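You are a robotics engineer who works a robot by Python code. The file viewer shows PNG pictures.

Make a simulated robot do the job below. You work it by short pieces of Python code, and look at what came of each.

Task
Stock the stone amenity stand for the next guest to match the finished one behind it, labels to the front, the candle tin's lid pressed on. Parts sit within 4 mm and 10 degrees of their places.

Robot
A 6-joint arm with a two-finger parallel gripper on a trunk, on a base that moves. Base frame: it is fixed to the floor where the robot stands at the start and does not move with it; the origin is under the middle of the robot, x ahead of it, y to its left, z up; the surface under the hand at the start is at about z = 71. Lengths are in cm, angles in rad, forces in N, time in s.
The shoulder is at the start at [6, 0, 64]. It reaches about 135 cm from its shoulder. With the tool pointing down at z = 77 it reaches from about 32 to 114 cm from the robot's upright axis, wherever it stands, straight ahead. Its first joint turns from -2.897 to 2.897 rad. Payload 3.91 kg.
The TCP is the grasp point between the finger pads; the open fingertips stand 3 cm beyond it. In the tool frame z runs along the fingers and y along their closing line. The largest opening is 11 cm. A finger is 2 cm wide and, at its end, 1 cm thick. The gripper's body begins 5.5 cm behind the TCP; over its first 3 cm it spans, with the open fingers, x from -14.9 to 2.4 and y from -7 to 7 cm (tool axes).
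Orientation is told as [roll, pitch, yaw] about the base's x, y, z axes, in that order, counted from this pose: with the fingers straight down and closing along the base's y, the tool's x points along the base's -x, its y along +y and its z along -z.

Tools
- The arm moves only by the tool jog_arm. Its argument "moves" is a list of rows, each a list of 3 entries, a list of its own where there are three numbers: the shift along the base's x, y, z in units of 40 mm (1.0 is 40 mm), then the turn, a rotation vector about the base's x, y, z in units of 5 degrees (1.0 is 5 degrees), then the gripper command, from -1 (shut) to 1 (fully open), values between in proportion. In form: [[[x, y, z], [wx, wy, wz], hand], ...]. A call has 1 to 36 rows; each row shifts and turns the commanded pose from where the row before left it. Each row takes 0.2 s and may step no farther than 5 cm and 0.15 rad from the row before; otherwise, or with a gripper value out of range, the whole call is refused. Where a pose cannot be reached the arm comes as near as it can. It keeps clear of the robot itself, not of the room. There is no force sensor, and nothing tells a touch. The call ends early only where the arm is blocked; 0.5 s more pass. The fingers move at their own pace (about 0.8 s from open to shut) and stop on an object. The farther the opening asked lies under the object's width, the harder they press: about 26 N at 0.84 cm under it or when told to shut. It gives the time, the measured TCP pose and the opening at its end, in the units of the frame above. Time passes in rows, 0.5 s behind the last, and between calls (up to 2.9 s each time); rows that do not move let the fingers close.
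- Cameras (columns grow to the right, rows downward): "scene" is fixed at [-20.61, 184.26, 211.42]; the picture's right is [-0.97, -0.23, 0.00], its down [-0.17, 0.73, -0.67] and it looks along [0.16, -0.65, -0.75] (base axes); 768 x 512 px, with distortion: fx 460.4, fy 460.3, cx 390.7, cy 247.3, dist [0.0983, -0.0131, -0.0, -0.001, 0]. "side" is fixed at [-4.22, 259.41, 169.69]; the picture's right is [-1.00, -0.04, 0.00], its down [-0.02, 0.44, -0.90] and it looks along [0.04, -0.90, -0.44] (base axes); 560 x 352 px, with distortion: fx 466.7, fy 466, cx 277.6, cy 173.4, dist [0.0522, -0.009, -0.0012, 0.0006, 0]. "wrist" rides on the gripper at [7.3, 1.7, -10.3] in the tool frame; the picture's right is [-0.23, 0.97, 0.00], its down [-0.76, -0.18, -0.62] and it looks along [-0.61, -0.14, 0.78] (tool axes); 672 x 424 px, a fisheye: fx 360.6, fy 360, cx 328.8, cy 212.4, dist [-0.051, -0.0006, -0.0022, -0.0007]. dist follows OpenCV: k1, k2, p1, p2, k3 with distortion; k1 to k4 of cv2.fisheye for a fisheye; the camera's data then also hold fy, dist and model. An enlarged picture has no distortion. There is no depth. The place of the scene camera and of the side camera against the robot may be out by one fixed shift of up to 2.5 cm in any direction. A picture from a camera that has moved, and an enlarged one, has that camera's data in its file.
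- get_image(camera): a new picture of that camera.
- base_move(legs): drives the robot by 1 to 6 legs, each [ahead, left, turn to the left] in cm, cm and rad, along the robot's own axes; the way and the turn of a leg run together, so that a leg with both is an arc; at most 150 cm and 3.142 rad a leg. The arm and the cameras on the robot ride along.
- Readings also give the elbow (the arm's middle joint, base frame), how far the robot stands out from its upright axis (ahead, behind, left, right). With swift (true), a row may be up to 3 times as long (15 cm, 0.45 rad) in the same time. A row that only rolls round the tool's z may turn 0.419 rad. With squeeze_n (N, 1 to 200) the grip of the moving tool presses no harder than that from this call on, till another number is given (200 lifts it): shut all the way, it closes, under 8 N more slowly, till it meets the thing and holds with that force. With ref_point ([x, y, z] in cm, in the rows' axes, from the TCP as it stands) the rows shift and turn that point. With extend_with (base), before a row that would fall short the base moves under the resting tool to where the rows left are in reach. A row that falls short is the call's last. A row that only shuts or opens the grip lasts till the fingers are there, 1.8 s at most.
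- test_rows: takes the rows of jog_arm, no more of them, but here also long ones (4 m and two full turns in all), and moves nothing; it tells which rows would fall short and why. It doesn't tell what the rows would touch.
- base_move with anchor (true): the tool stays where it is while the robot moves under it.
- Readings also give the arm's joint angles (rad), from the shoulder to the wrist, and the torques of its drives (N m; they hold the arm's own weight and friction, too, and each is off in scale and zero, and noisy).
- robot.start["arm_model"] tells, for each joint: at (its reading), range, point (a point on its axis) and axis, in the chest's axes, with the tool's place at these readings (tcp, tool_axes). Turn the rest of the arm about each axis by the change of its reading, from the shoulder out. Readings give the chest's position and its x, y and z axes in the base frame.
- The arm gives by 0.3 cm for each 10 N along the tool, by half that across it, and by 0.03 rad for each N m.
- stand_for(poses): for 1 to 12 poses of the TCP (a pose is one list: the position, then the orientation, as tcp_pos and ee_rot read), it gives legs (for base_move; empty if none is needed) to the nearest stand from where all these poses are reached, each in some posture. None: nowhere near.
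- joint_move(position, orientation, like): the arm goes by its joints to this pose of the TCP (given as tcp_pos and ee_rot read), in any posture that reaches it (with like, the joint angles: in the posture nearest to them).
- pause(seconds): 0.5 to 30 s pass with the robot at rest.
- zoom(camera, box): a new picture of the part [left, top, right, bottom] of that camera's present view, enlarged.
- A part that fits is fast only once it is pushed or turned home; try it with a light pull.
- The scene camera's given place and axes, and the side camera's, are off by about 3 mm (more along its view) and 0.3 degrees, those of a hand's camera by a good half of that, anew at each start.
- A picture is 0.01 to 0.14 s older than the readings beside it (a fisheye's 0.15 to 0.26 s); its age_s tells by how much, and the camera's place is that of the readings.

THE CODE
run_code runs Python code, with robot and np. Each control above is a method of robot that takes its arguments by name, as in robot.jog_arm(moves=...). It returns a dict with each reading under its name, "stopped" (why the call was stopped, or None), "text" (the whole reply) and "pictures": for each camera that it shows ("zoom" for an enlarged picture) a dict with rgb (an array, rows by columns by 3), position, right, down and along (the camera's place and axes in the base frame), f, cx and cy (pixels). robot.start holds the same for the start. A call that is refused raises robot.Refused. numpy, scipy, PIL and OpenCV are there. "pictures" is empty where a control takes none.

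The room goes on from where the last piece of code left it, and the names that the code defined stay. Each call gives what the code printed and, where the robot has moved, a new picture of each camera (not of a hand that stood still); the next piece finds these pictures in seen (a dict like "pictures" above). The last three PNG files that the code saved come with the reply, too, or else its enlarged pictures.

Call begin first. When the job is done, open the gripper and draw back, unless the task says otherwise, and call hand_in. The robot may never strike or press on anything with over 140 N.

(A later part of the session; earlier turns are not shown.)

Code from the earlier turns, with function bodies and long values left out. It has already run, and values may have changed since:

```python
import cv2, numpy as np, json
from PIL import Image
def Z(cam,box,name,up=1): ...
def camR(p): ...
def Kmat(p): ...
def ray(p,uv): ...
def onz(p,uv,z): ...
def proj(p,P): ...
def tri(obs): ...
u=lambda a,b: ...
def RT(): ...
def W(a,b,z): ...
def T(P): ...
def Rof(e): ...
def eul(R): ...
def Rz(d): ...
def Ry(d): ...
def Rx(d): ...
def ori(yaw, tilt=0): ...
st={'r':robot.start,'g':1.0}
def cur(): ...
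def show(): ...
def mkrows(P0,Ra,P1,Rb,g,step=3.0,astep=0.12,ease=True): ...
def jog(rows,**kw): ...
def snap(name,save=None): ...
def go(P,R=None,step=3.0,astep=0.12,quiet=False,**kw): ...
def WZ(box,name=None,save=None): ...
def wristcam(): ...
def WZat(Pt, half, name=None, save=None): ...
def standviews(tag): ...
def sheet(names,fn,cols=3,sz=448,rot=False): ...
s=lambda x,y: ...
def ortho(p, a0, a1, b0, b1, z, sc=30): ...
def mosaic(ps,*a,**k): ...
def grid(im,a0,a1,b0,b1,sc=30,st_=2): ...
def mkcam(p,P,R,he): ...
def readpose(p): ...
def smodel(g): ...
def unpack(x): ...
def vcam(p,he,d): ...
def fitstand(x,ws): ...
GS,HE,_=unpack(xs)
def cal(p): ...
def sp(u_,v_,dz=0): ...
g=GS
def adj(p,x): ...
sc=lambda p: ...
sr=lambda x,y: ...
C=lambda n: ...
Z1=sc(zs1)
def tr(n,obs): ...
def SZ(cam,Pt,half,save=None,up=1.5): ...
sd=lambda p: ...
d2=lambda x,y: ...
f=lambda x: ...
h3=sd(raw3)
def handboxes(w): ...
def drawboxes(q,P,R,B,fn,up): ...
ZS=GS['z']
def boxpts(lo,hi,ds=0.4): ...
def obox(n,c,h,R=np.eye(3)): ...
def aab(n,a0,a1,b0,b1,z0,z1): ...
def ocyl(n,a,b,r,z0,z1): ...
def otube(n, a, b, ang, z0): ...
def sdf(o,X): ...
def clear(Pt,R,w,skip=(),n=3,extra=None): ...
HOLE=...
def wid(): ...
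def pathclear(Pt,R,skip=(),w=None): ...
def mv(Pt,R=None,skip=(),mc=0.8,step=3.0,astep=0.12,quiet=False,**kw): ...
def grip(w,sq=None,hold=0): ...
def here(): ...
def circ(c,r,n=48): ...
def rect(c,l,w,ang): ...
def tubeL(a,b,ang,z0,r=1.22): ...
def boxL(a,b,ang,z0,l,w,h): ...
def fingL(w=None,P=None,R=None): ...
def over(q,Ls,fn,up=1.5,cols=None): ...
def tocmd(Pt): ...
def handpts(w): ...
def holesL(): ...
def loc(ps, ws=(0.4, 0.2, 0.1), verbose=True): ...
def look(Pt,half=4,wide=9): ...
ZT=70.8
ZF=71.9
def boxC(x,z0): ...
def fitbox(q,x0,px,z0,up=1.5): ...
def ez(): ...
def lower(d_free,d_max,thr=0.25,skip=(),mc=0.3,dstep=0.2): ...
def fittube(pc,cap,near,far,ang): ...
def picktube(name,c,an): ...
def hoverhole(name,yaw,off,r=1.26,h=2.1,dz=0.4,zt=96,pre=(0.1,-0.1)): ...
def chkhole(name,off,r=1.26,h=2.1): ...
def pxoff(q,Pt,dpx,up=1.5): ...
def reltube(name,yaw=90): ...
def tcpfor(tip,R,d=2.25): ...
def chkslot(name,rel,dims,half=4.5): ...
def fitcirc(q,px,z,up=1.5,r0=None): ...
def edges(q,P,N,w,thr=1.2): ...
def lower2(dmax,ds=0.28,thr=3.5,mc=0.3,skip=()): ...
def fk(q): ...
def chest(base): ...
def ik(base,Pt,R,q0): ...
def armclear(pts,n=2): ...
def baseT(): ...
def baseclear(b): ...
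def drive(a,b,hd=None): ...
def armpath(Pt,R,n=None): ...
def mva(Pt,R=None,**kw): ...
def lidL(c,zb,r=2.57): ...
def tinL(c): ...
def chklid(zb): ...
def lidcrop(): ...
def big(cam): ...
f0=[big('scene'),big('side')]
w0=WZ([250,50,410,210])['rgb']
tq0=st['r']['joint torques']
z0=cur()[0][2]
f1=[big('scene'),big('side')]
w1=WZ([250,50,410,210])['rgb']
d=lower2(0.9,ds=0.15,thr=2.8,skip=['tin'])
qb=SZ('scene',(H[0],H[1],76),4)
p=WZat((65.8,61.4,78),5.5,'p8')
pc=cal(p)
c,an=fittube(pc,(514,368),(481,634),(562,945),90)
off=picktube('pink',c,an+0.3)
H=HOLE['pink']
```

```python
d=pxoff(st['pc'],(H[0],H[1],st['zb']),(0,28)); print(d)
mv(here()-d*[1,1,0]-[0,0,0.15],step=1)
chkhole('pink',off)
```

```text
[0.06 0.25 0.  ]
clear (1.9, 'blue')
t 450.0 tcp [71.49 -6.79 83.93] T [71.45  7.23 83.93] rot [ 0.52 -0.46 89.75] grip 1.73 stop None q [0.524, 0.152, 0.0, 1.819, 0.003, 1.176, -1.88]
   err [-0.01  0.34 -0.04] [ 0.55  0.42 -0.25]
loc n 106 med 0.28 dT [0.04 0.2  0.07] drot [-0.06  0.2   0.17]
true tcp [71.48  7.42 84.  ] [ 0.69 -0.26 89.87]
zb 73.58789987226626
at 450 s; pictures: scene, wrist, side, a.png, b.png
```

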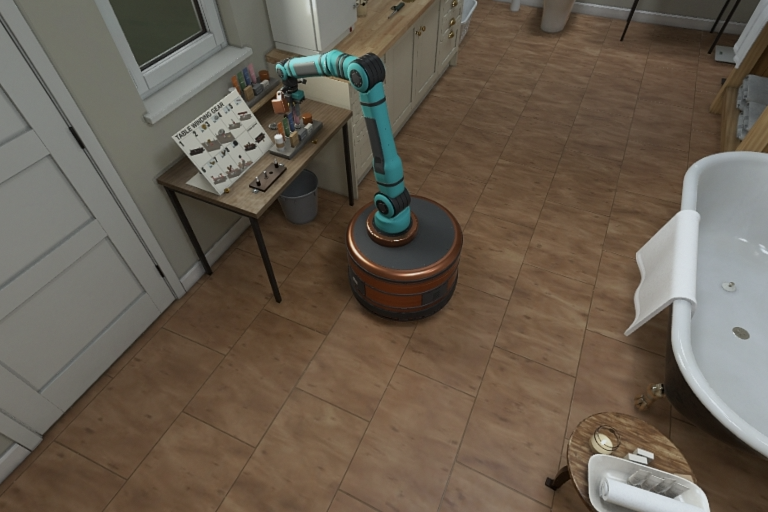

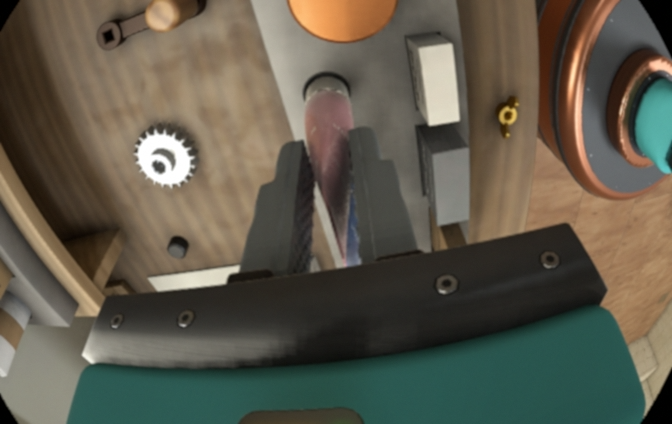

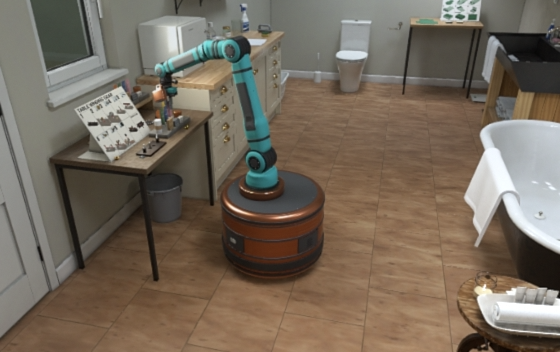

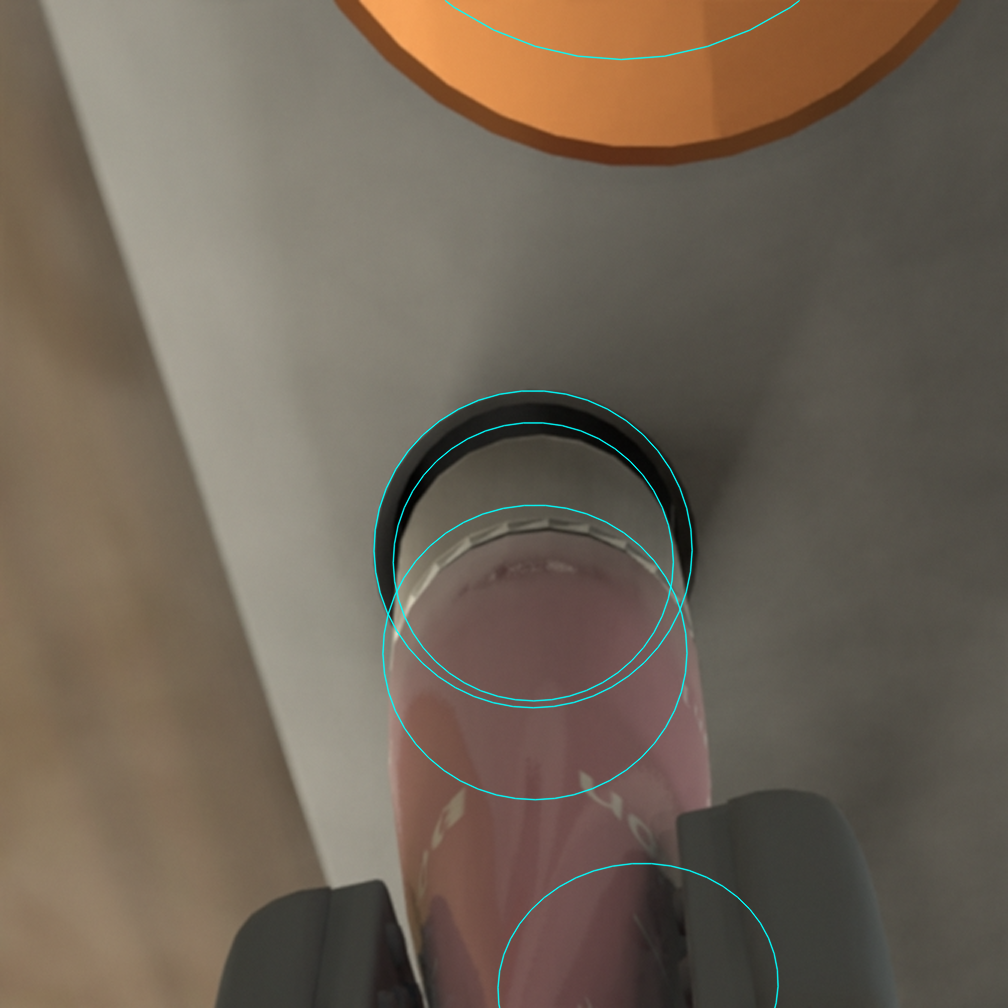

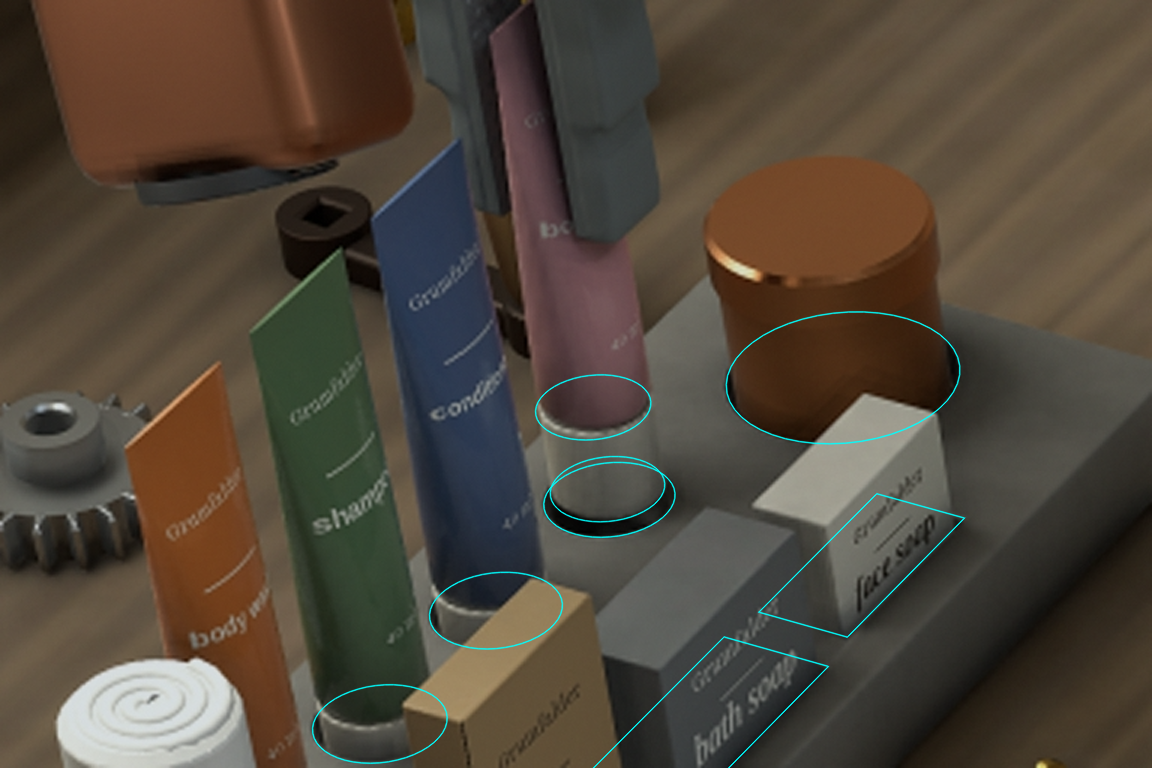

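```python
mv(here()+[0.03,-0.09,0],quiet=True)
d=lower2(2.1); print(d)
assert d is None or d>1.45
mv(here()+[0,0,0.1],quiet=True); reltube('pink')
mv(here()*[1,1,0]+[0,0,98],quiet=True)
grip(11)
mv([58,11,98],ori(0),quiet=True)
mva([49,14,96],ori(0,22),quiet=True)
pf=WZat((69,13.5,77),17,'fin'); Image.fromarray(pf['rgb'][::-1,::-1]).resize((1100,1100),Image.LANCZOS).save('a.png')
pf2=WZat((69,8,77),9,'fin2'); pf3=WZat((69,20,77),9,'fin3'); Image.fromarray(np.hstack([pf3['rgb'][::-1,::-1],pf2['rgb'][::-1,::-1]])).save('b.png')
```

```text
dz 0.28 ez 0.06 dtq 0.8
 dz 0.56 ez -0.13 dtq -0.5
 dz 0.84 ez 0.01 dtq -0.2
 dz 1.12 ez 0.15 dtq 0.2
 dz 1.40 ez 0.09 dtq -0.4
 dz 1.68 ez 0.02 dtq 0.7
 dz 1.96 ez 0.30 dtq 5.5
1.960000000000008
grip 2.33
grip 3.62
grip 10.95
arm (31.3, 'blue') min q6 1.04
at 465 s; pictures: scene, wrist, side, c.png, a.png, b.png
```

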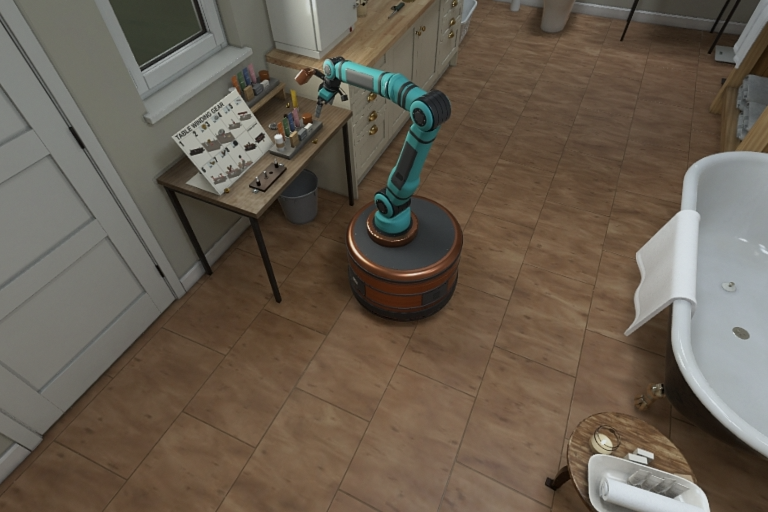

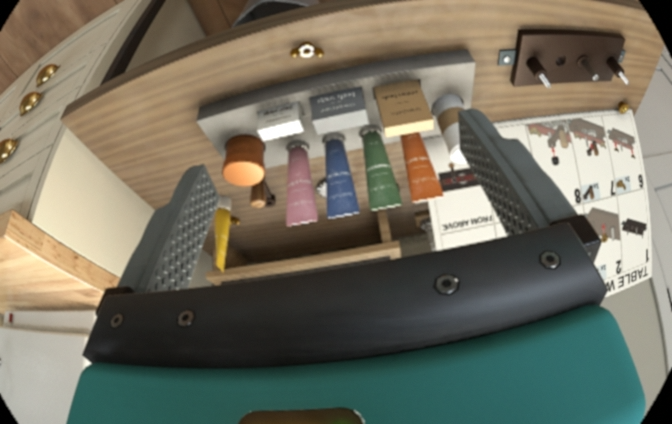

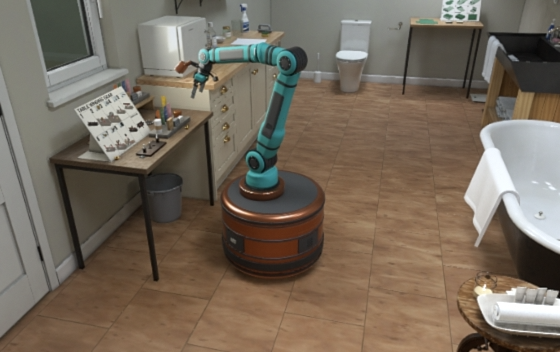

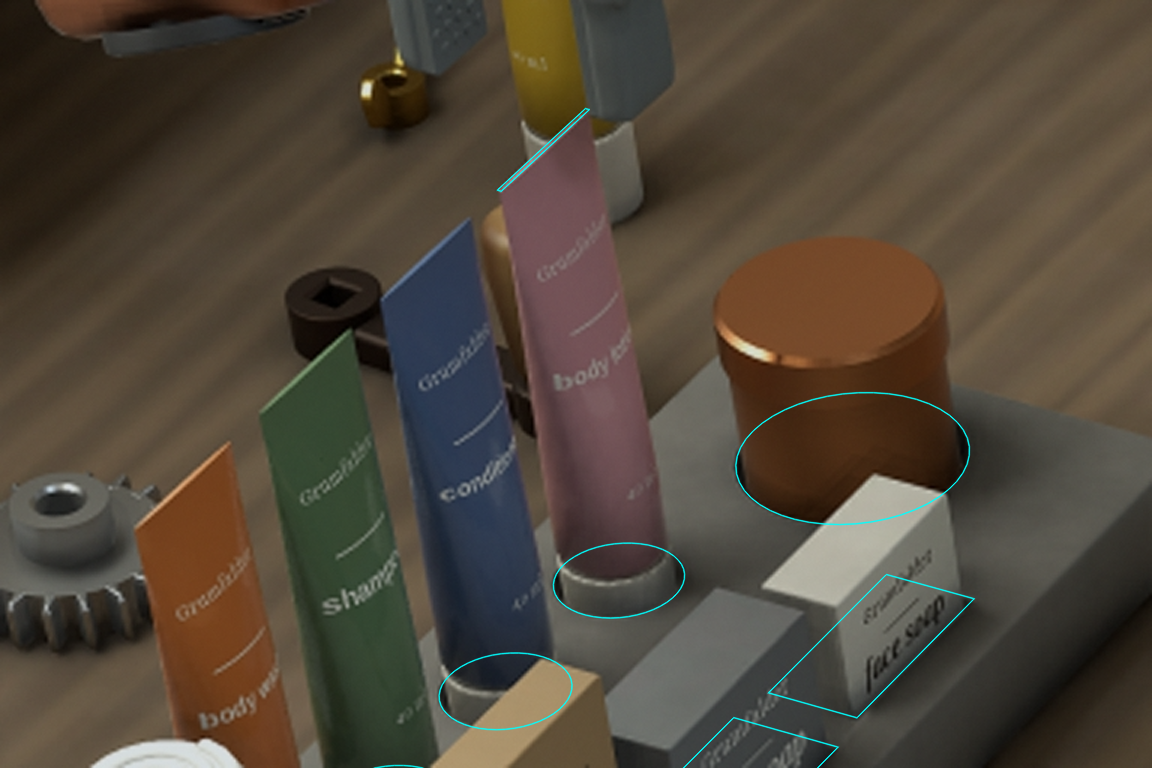

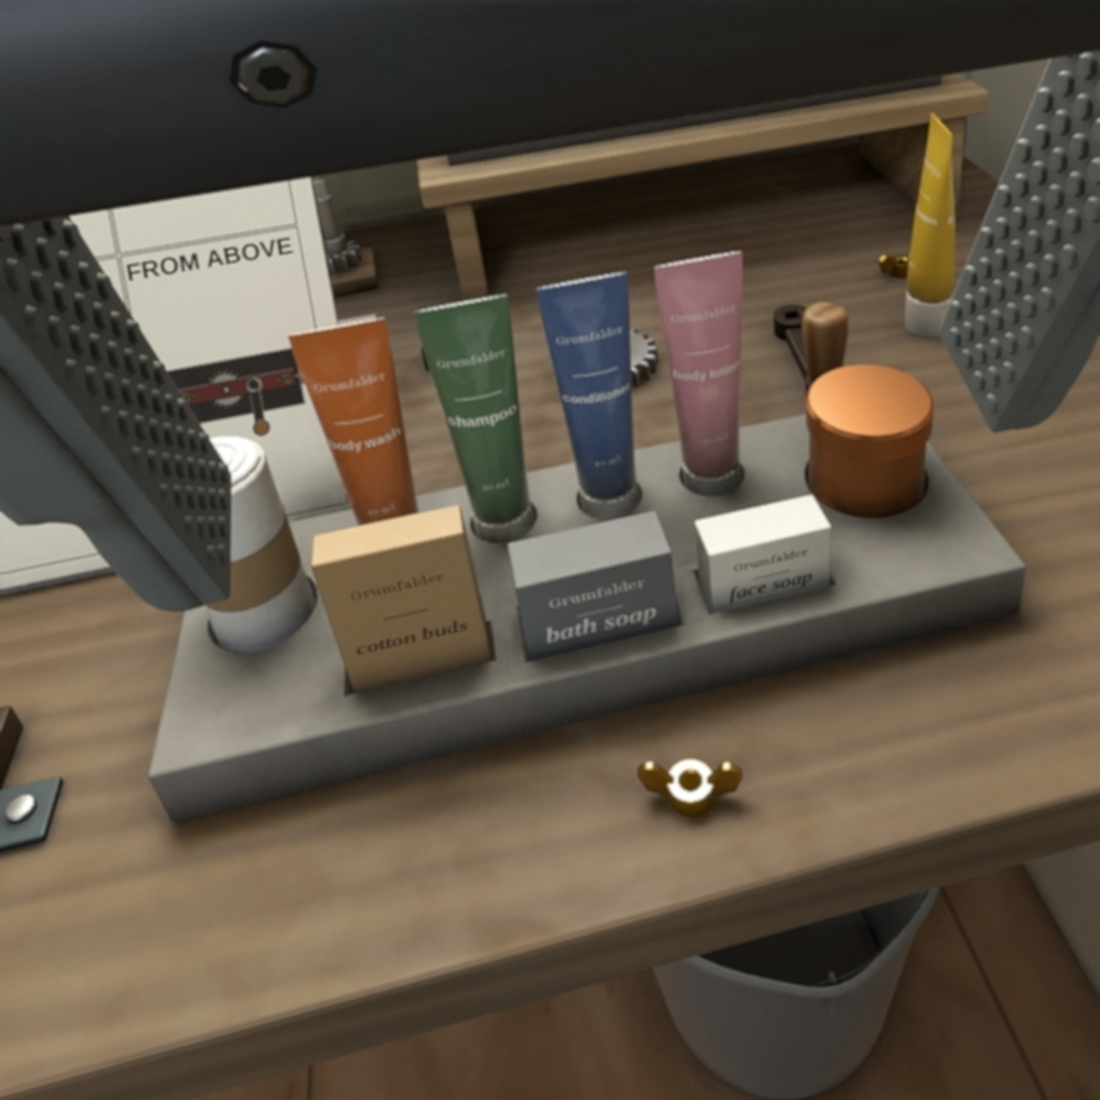

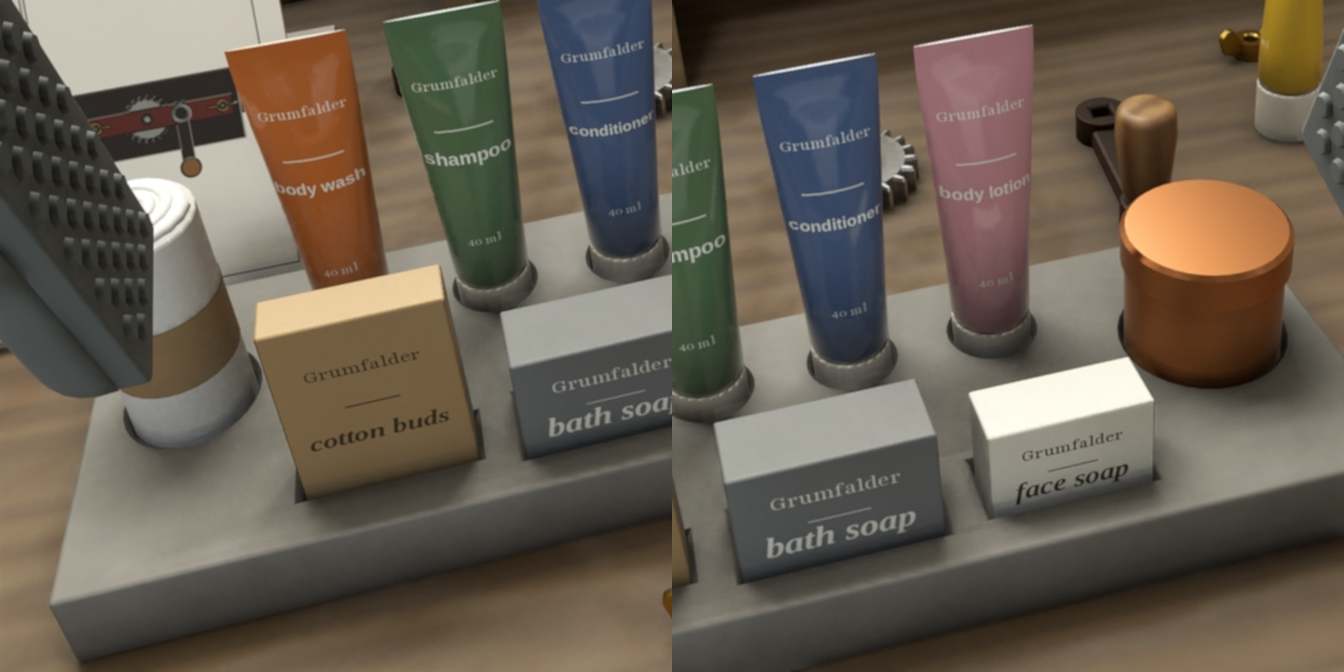

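```python
d=loc([pf,pf2,pf3]); pv=vcam(pf,HE,d)
L=[]
for k in ('pink','blue','green','orange'): L+=tubeL(HOLE[k][0],HOLE[k][1],90,ZF)[2:]
for k,dm in (('face',(4.7,1.87,4.15)),('bath',(5.52,2.24,4.94)),('buds',(4.98,1.47,7.5))): L+=boxL(HOLE[k][0],HOLE[k][1],90,ZF,*dm)[1:2]
L+=[circ((*HOLE['tin'][:2],77.42),2.42),circ((*HOLE['towel'][:2],ZF+8.5),1.88)]
over(pv,L,'a.png',1.8)
# same ideal outlines on the model stand, placed by its own top corners
c1=tr('model FR top',[(Z1,u(905,335)),(h3,d2(729,170))])
sh=c1-T(sp(-g['hw'],-g['hl'])); print(sh)
qf=SZ('scene',(69,13,77),12); qm=SZ('scene',np.array([69,13,77])+sh,12)
over(qf,L,'b1.png'); over(qm,[np.array(l)+sh for l in L+[circ(HOLE['tin'],g['nr']),rect((GS['ca'],GS['cb'],ZS),g['hw'],g['hl'],0)]],'b2.png')
Image.fromarray(np.vstack([np.array(Image.open('b1.png')),np.array(Image.open('b2.png'))])).save('b.png')
a0=robot.zoom(camera='scene',box=[200,50,360,210])['pictures']['zoom']['rgb']; Image.fromarray(a0).resize((1152,768),Image.LANCZOS).save('c.png')
```

```text
loc n 334 med 0.63 dT [-0.17  0.19  0.09] drot [0.09 0.04 0.13]
model FR top [ 97.17 -16.94  81.66] [0.0, 0.0]
[ 34.41 -14.4    8.35]
at 465 s; pictures: b2.png, b.png, c.png
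```

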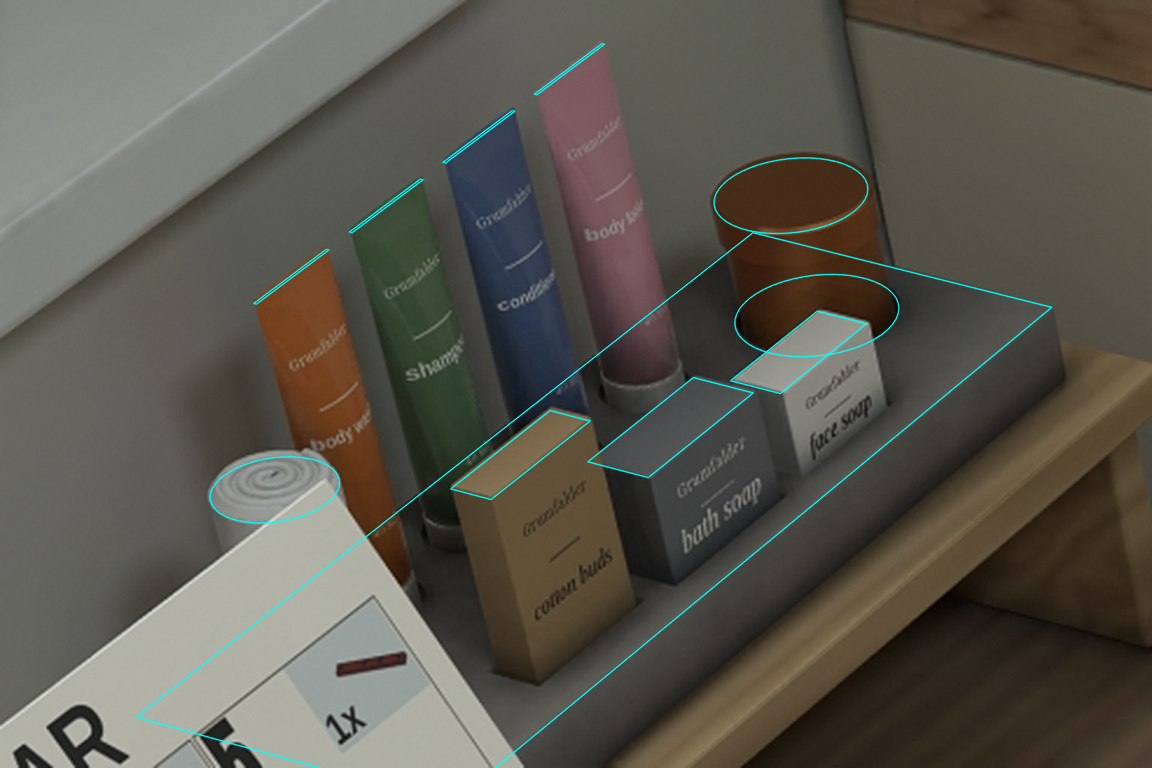

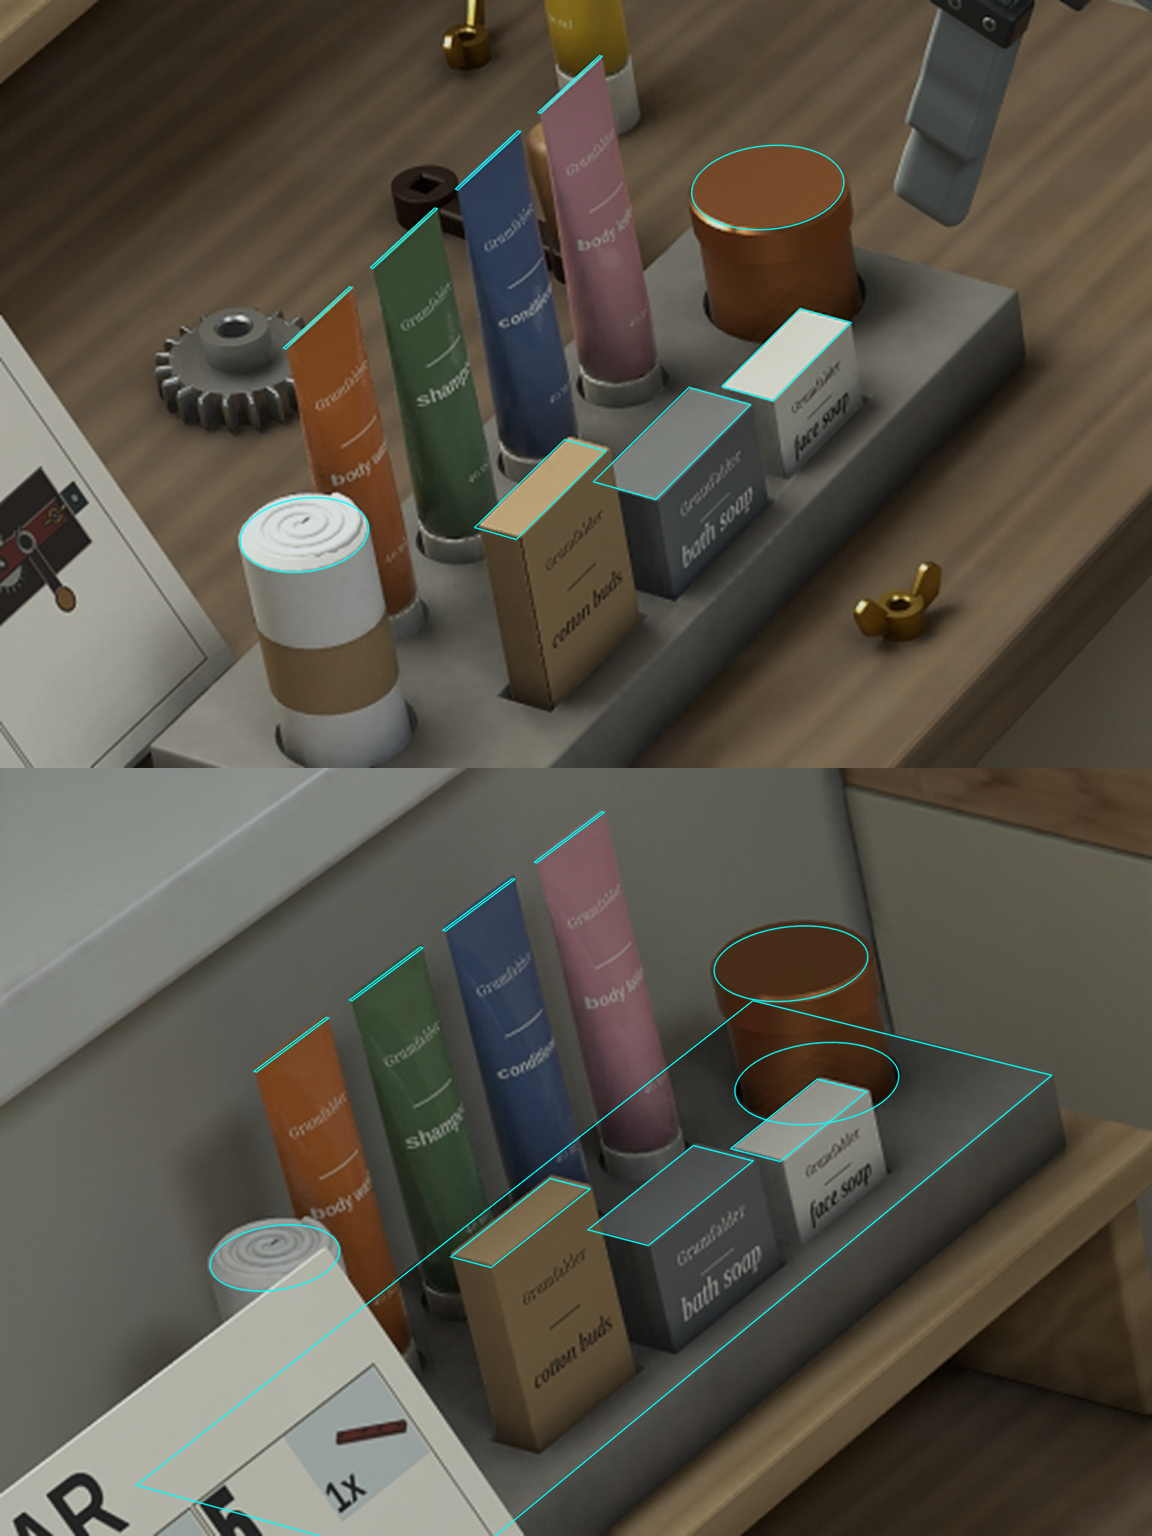

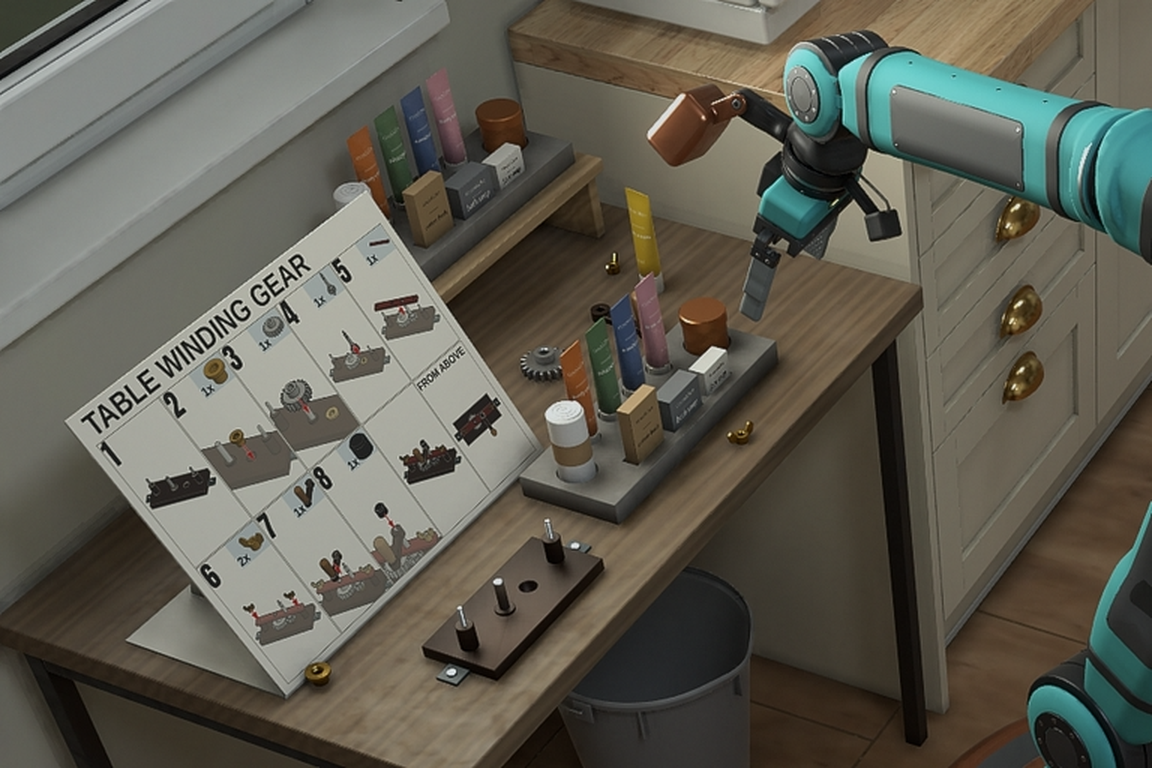

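```python
try:
    r = mva([46,16,106],ori(0,10))
except Exception as e:
    print('err',e)
print(here())
```

```text
arm (37.1, 'buds') min q6 1.04
clear (19.5, 'buds')
t 466.9 tcp [ 48.28   7.01 105.88] T [ 46.    16.25 105.88] rot [  0.11 -10.37  -0.2 ] grip 10.95 stop None q [0.532, -0.408, 0.0, 1.955, 0.059, 1.424, -0.323]
   err [ 0.05  0.25 -0.12] [ 0.04 -0.39 -0.18]
[ 46.  16. 106.]
at 467 s; pictures: scene, wrist, side
```

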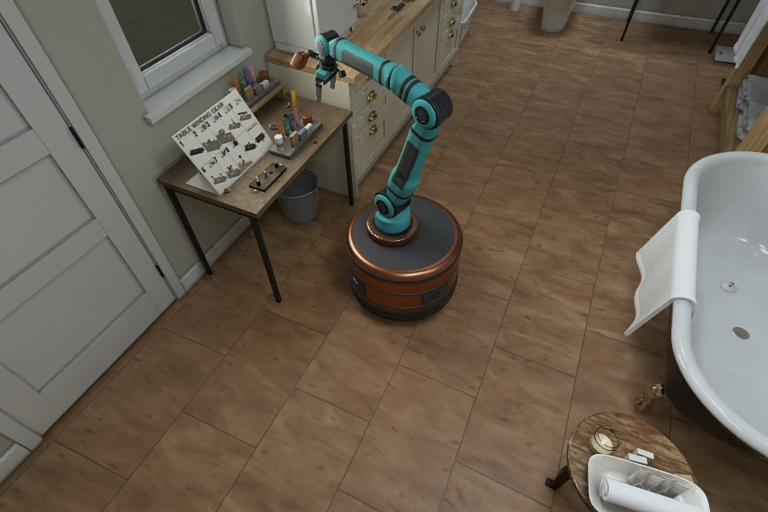

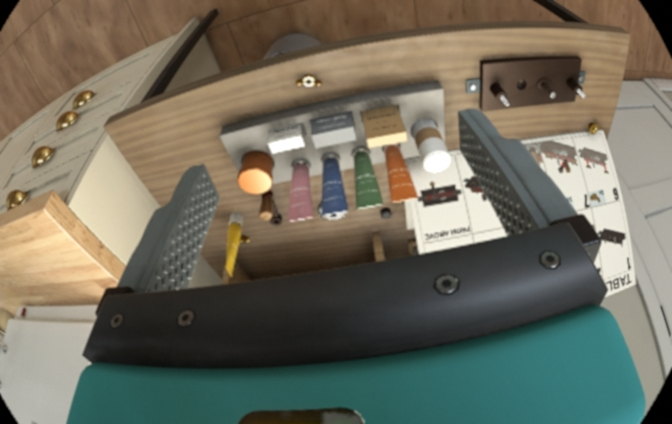

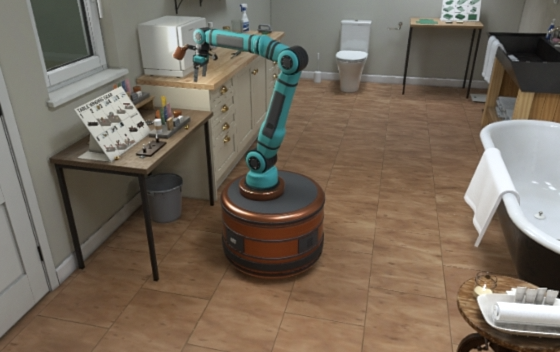

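Request:
hand_in()

```text
Handed in.
```

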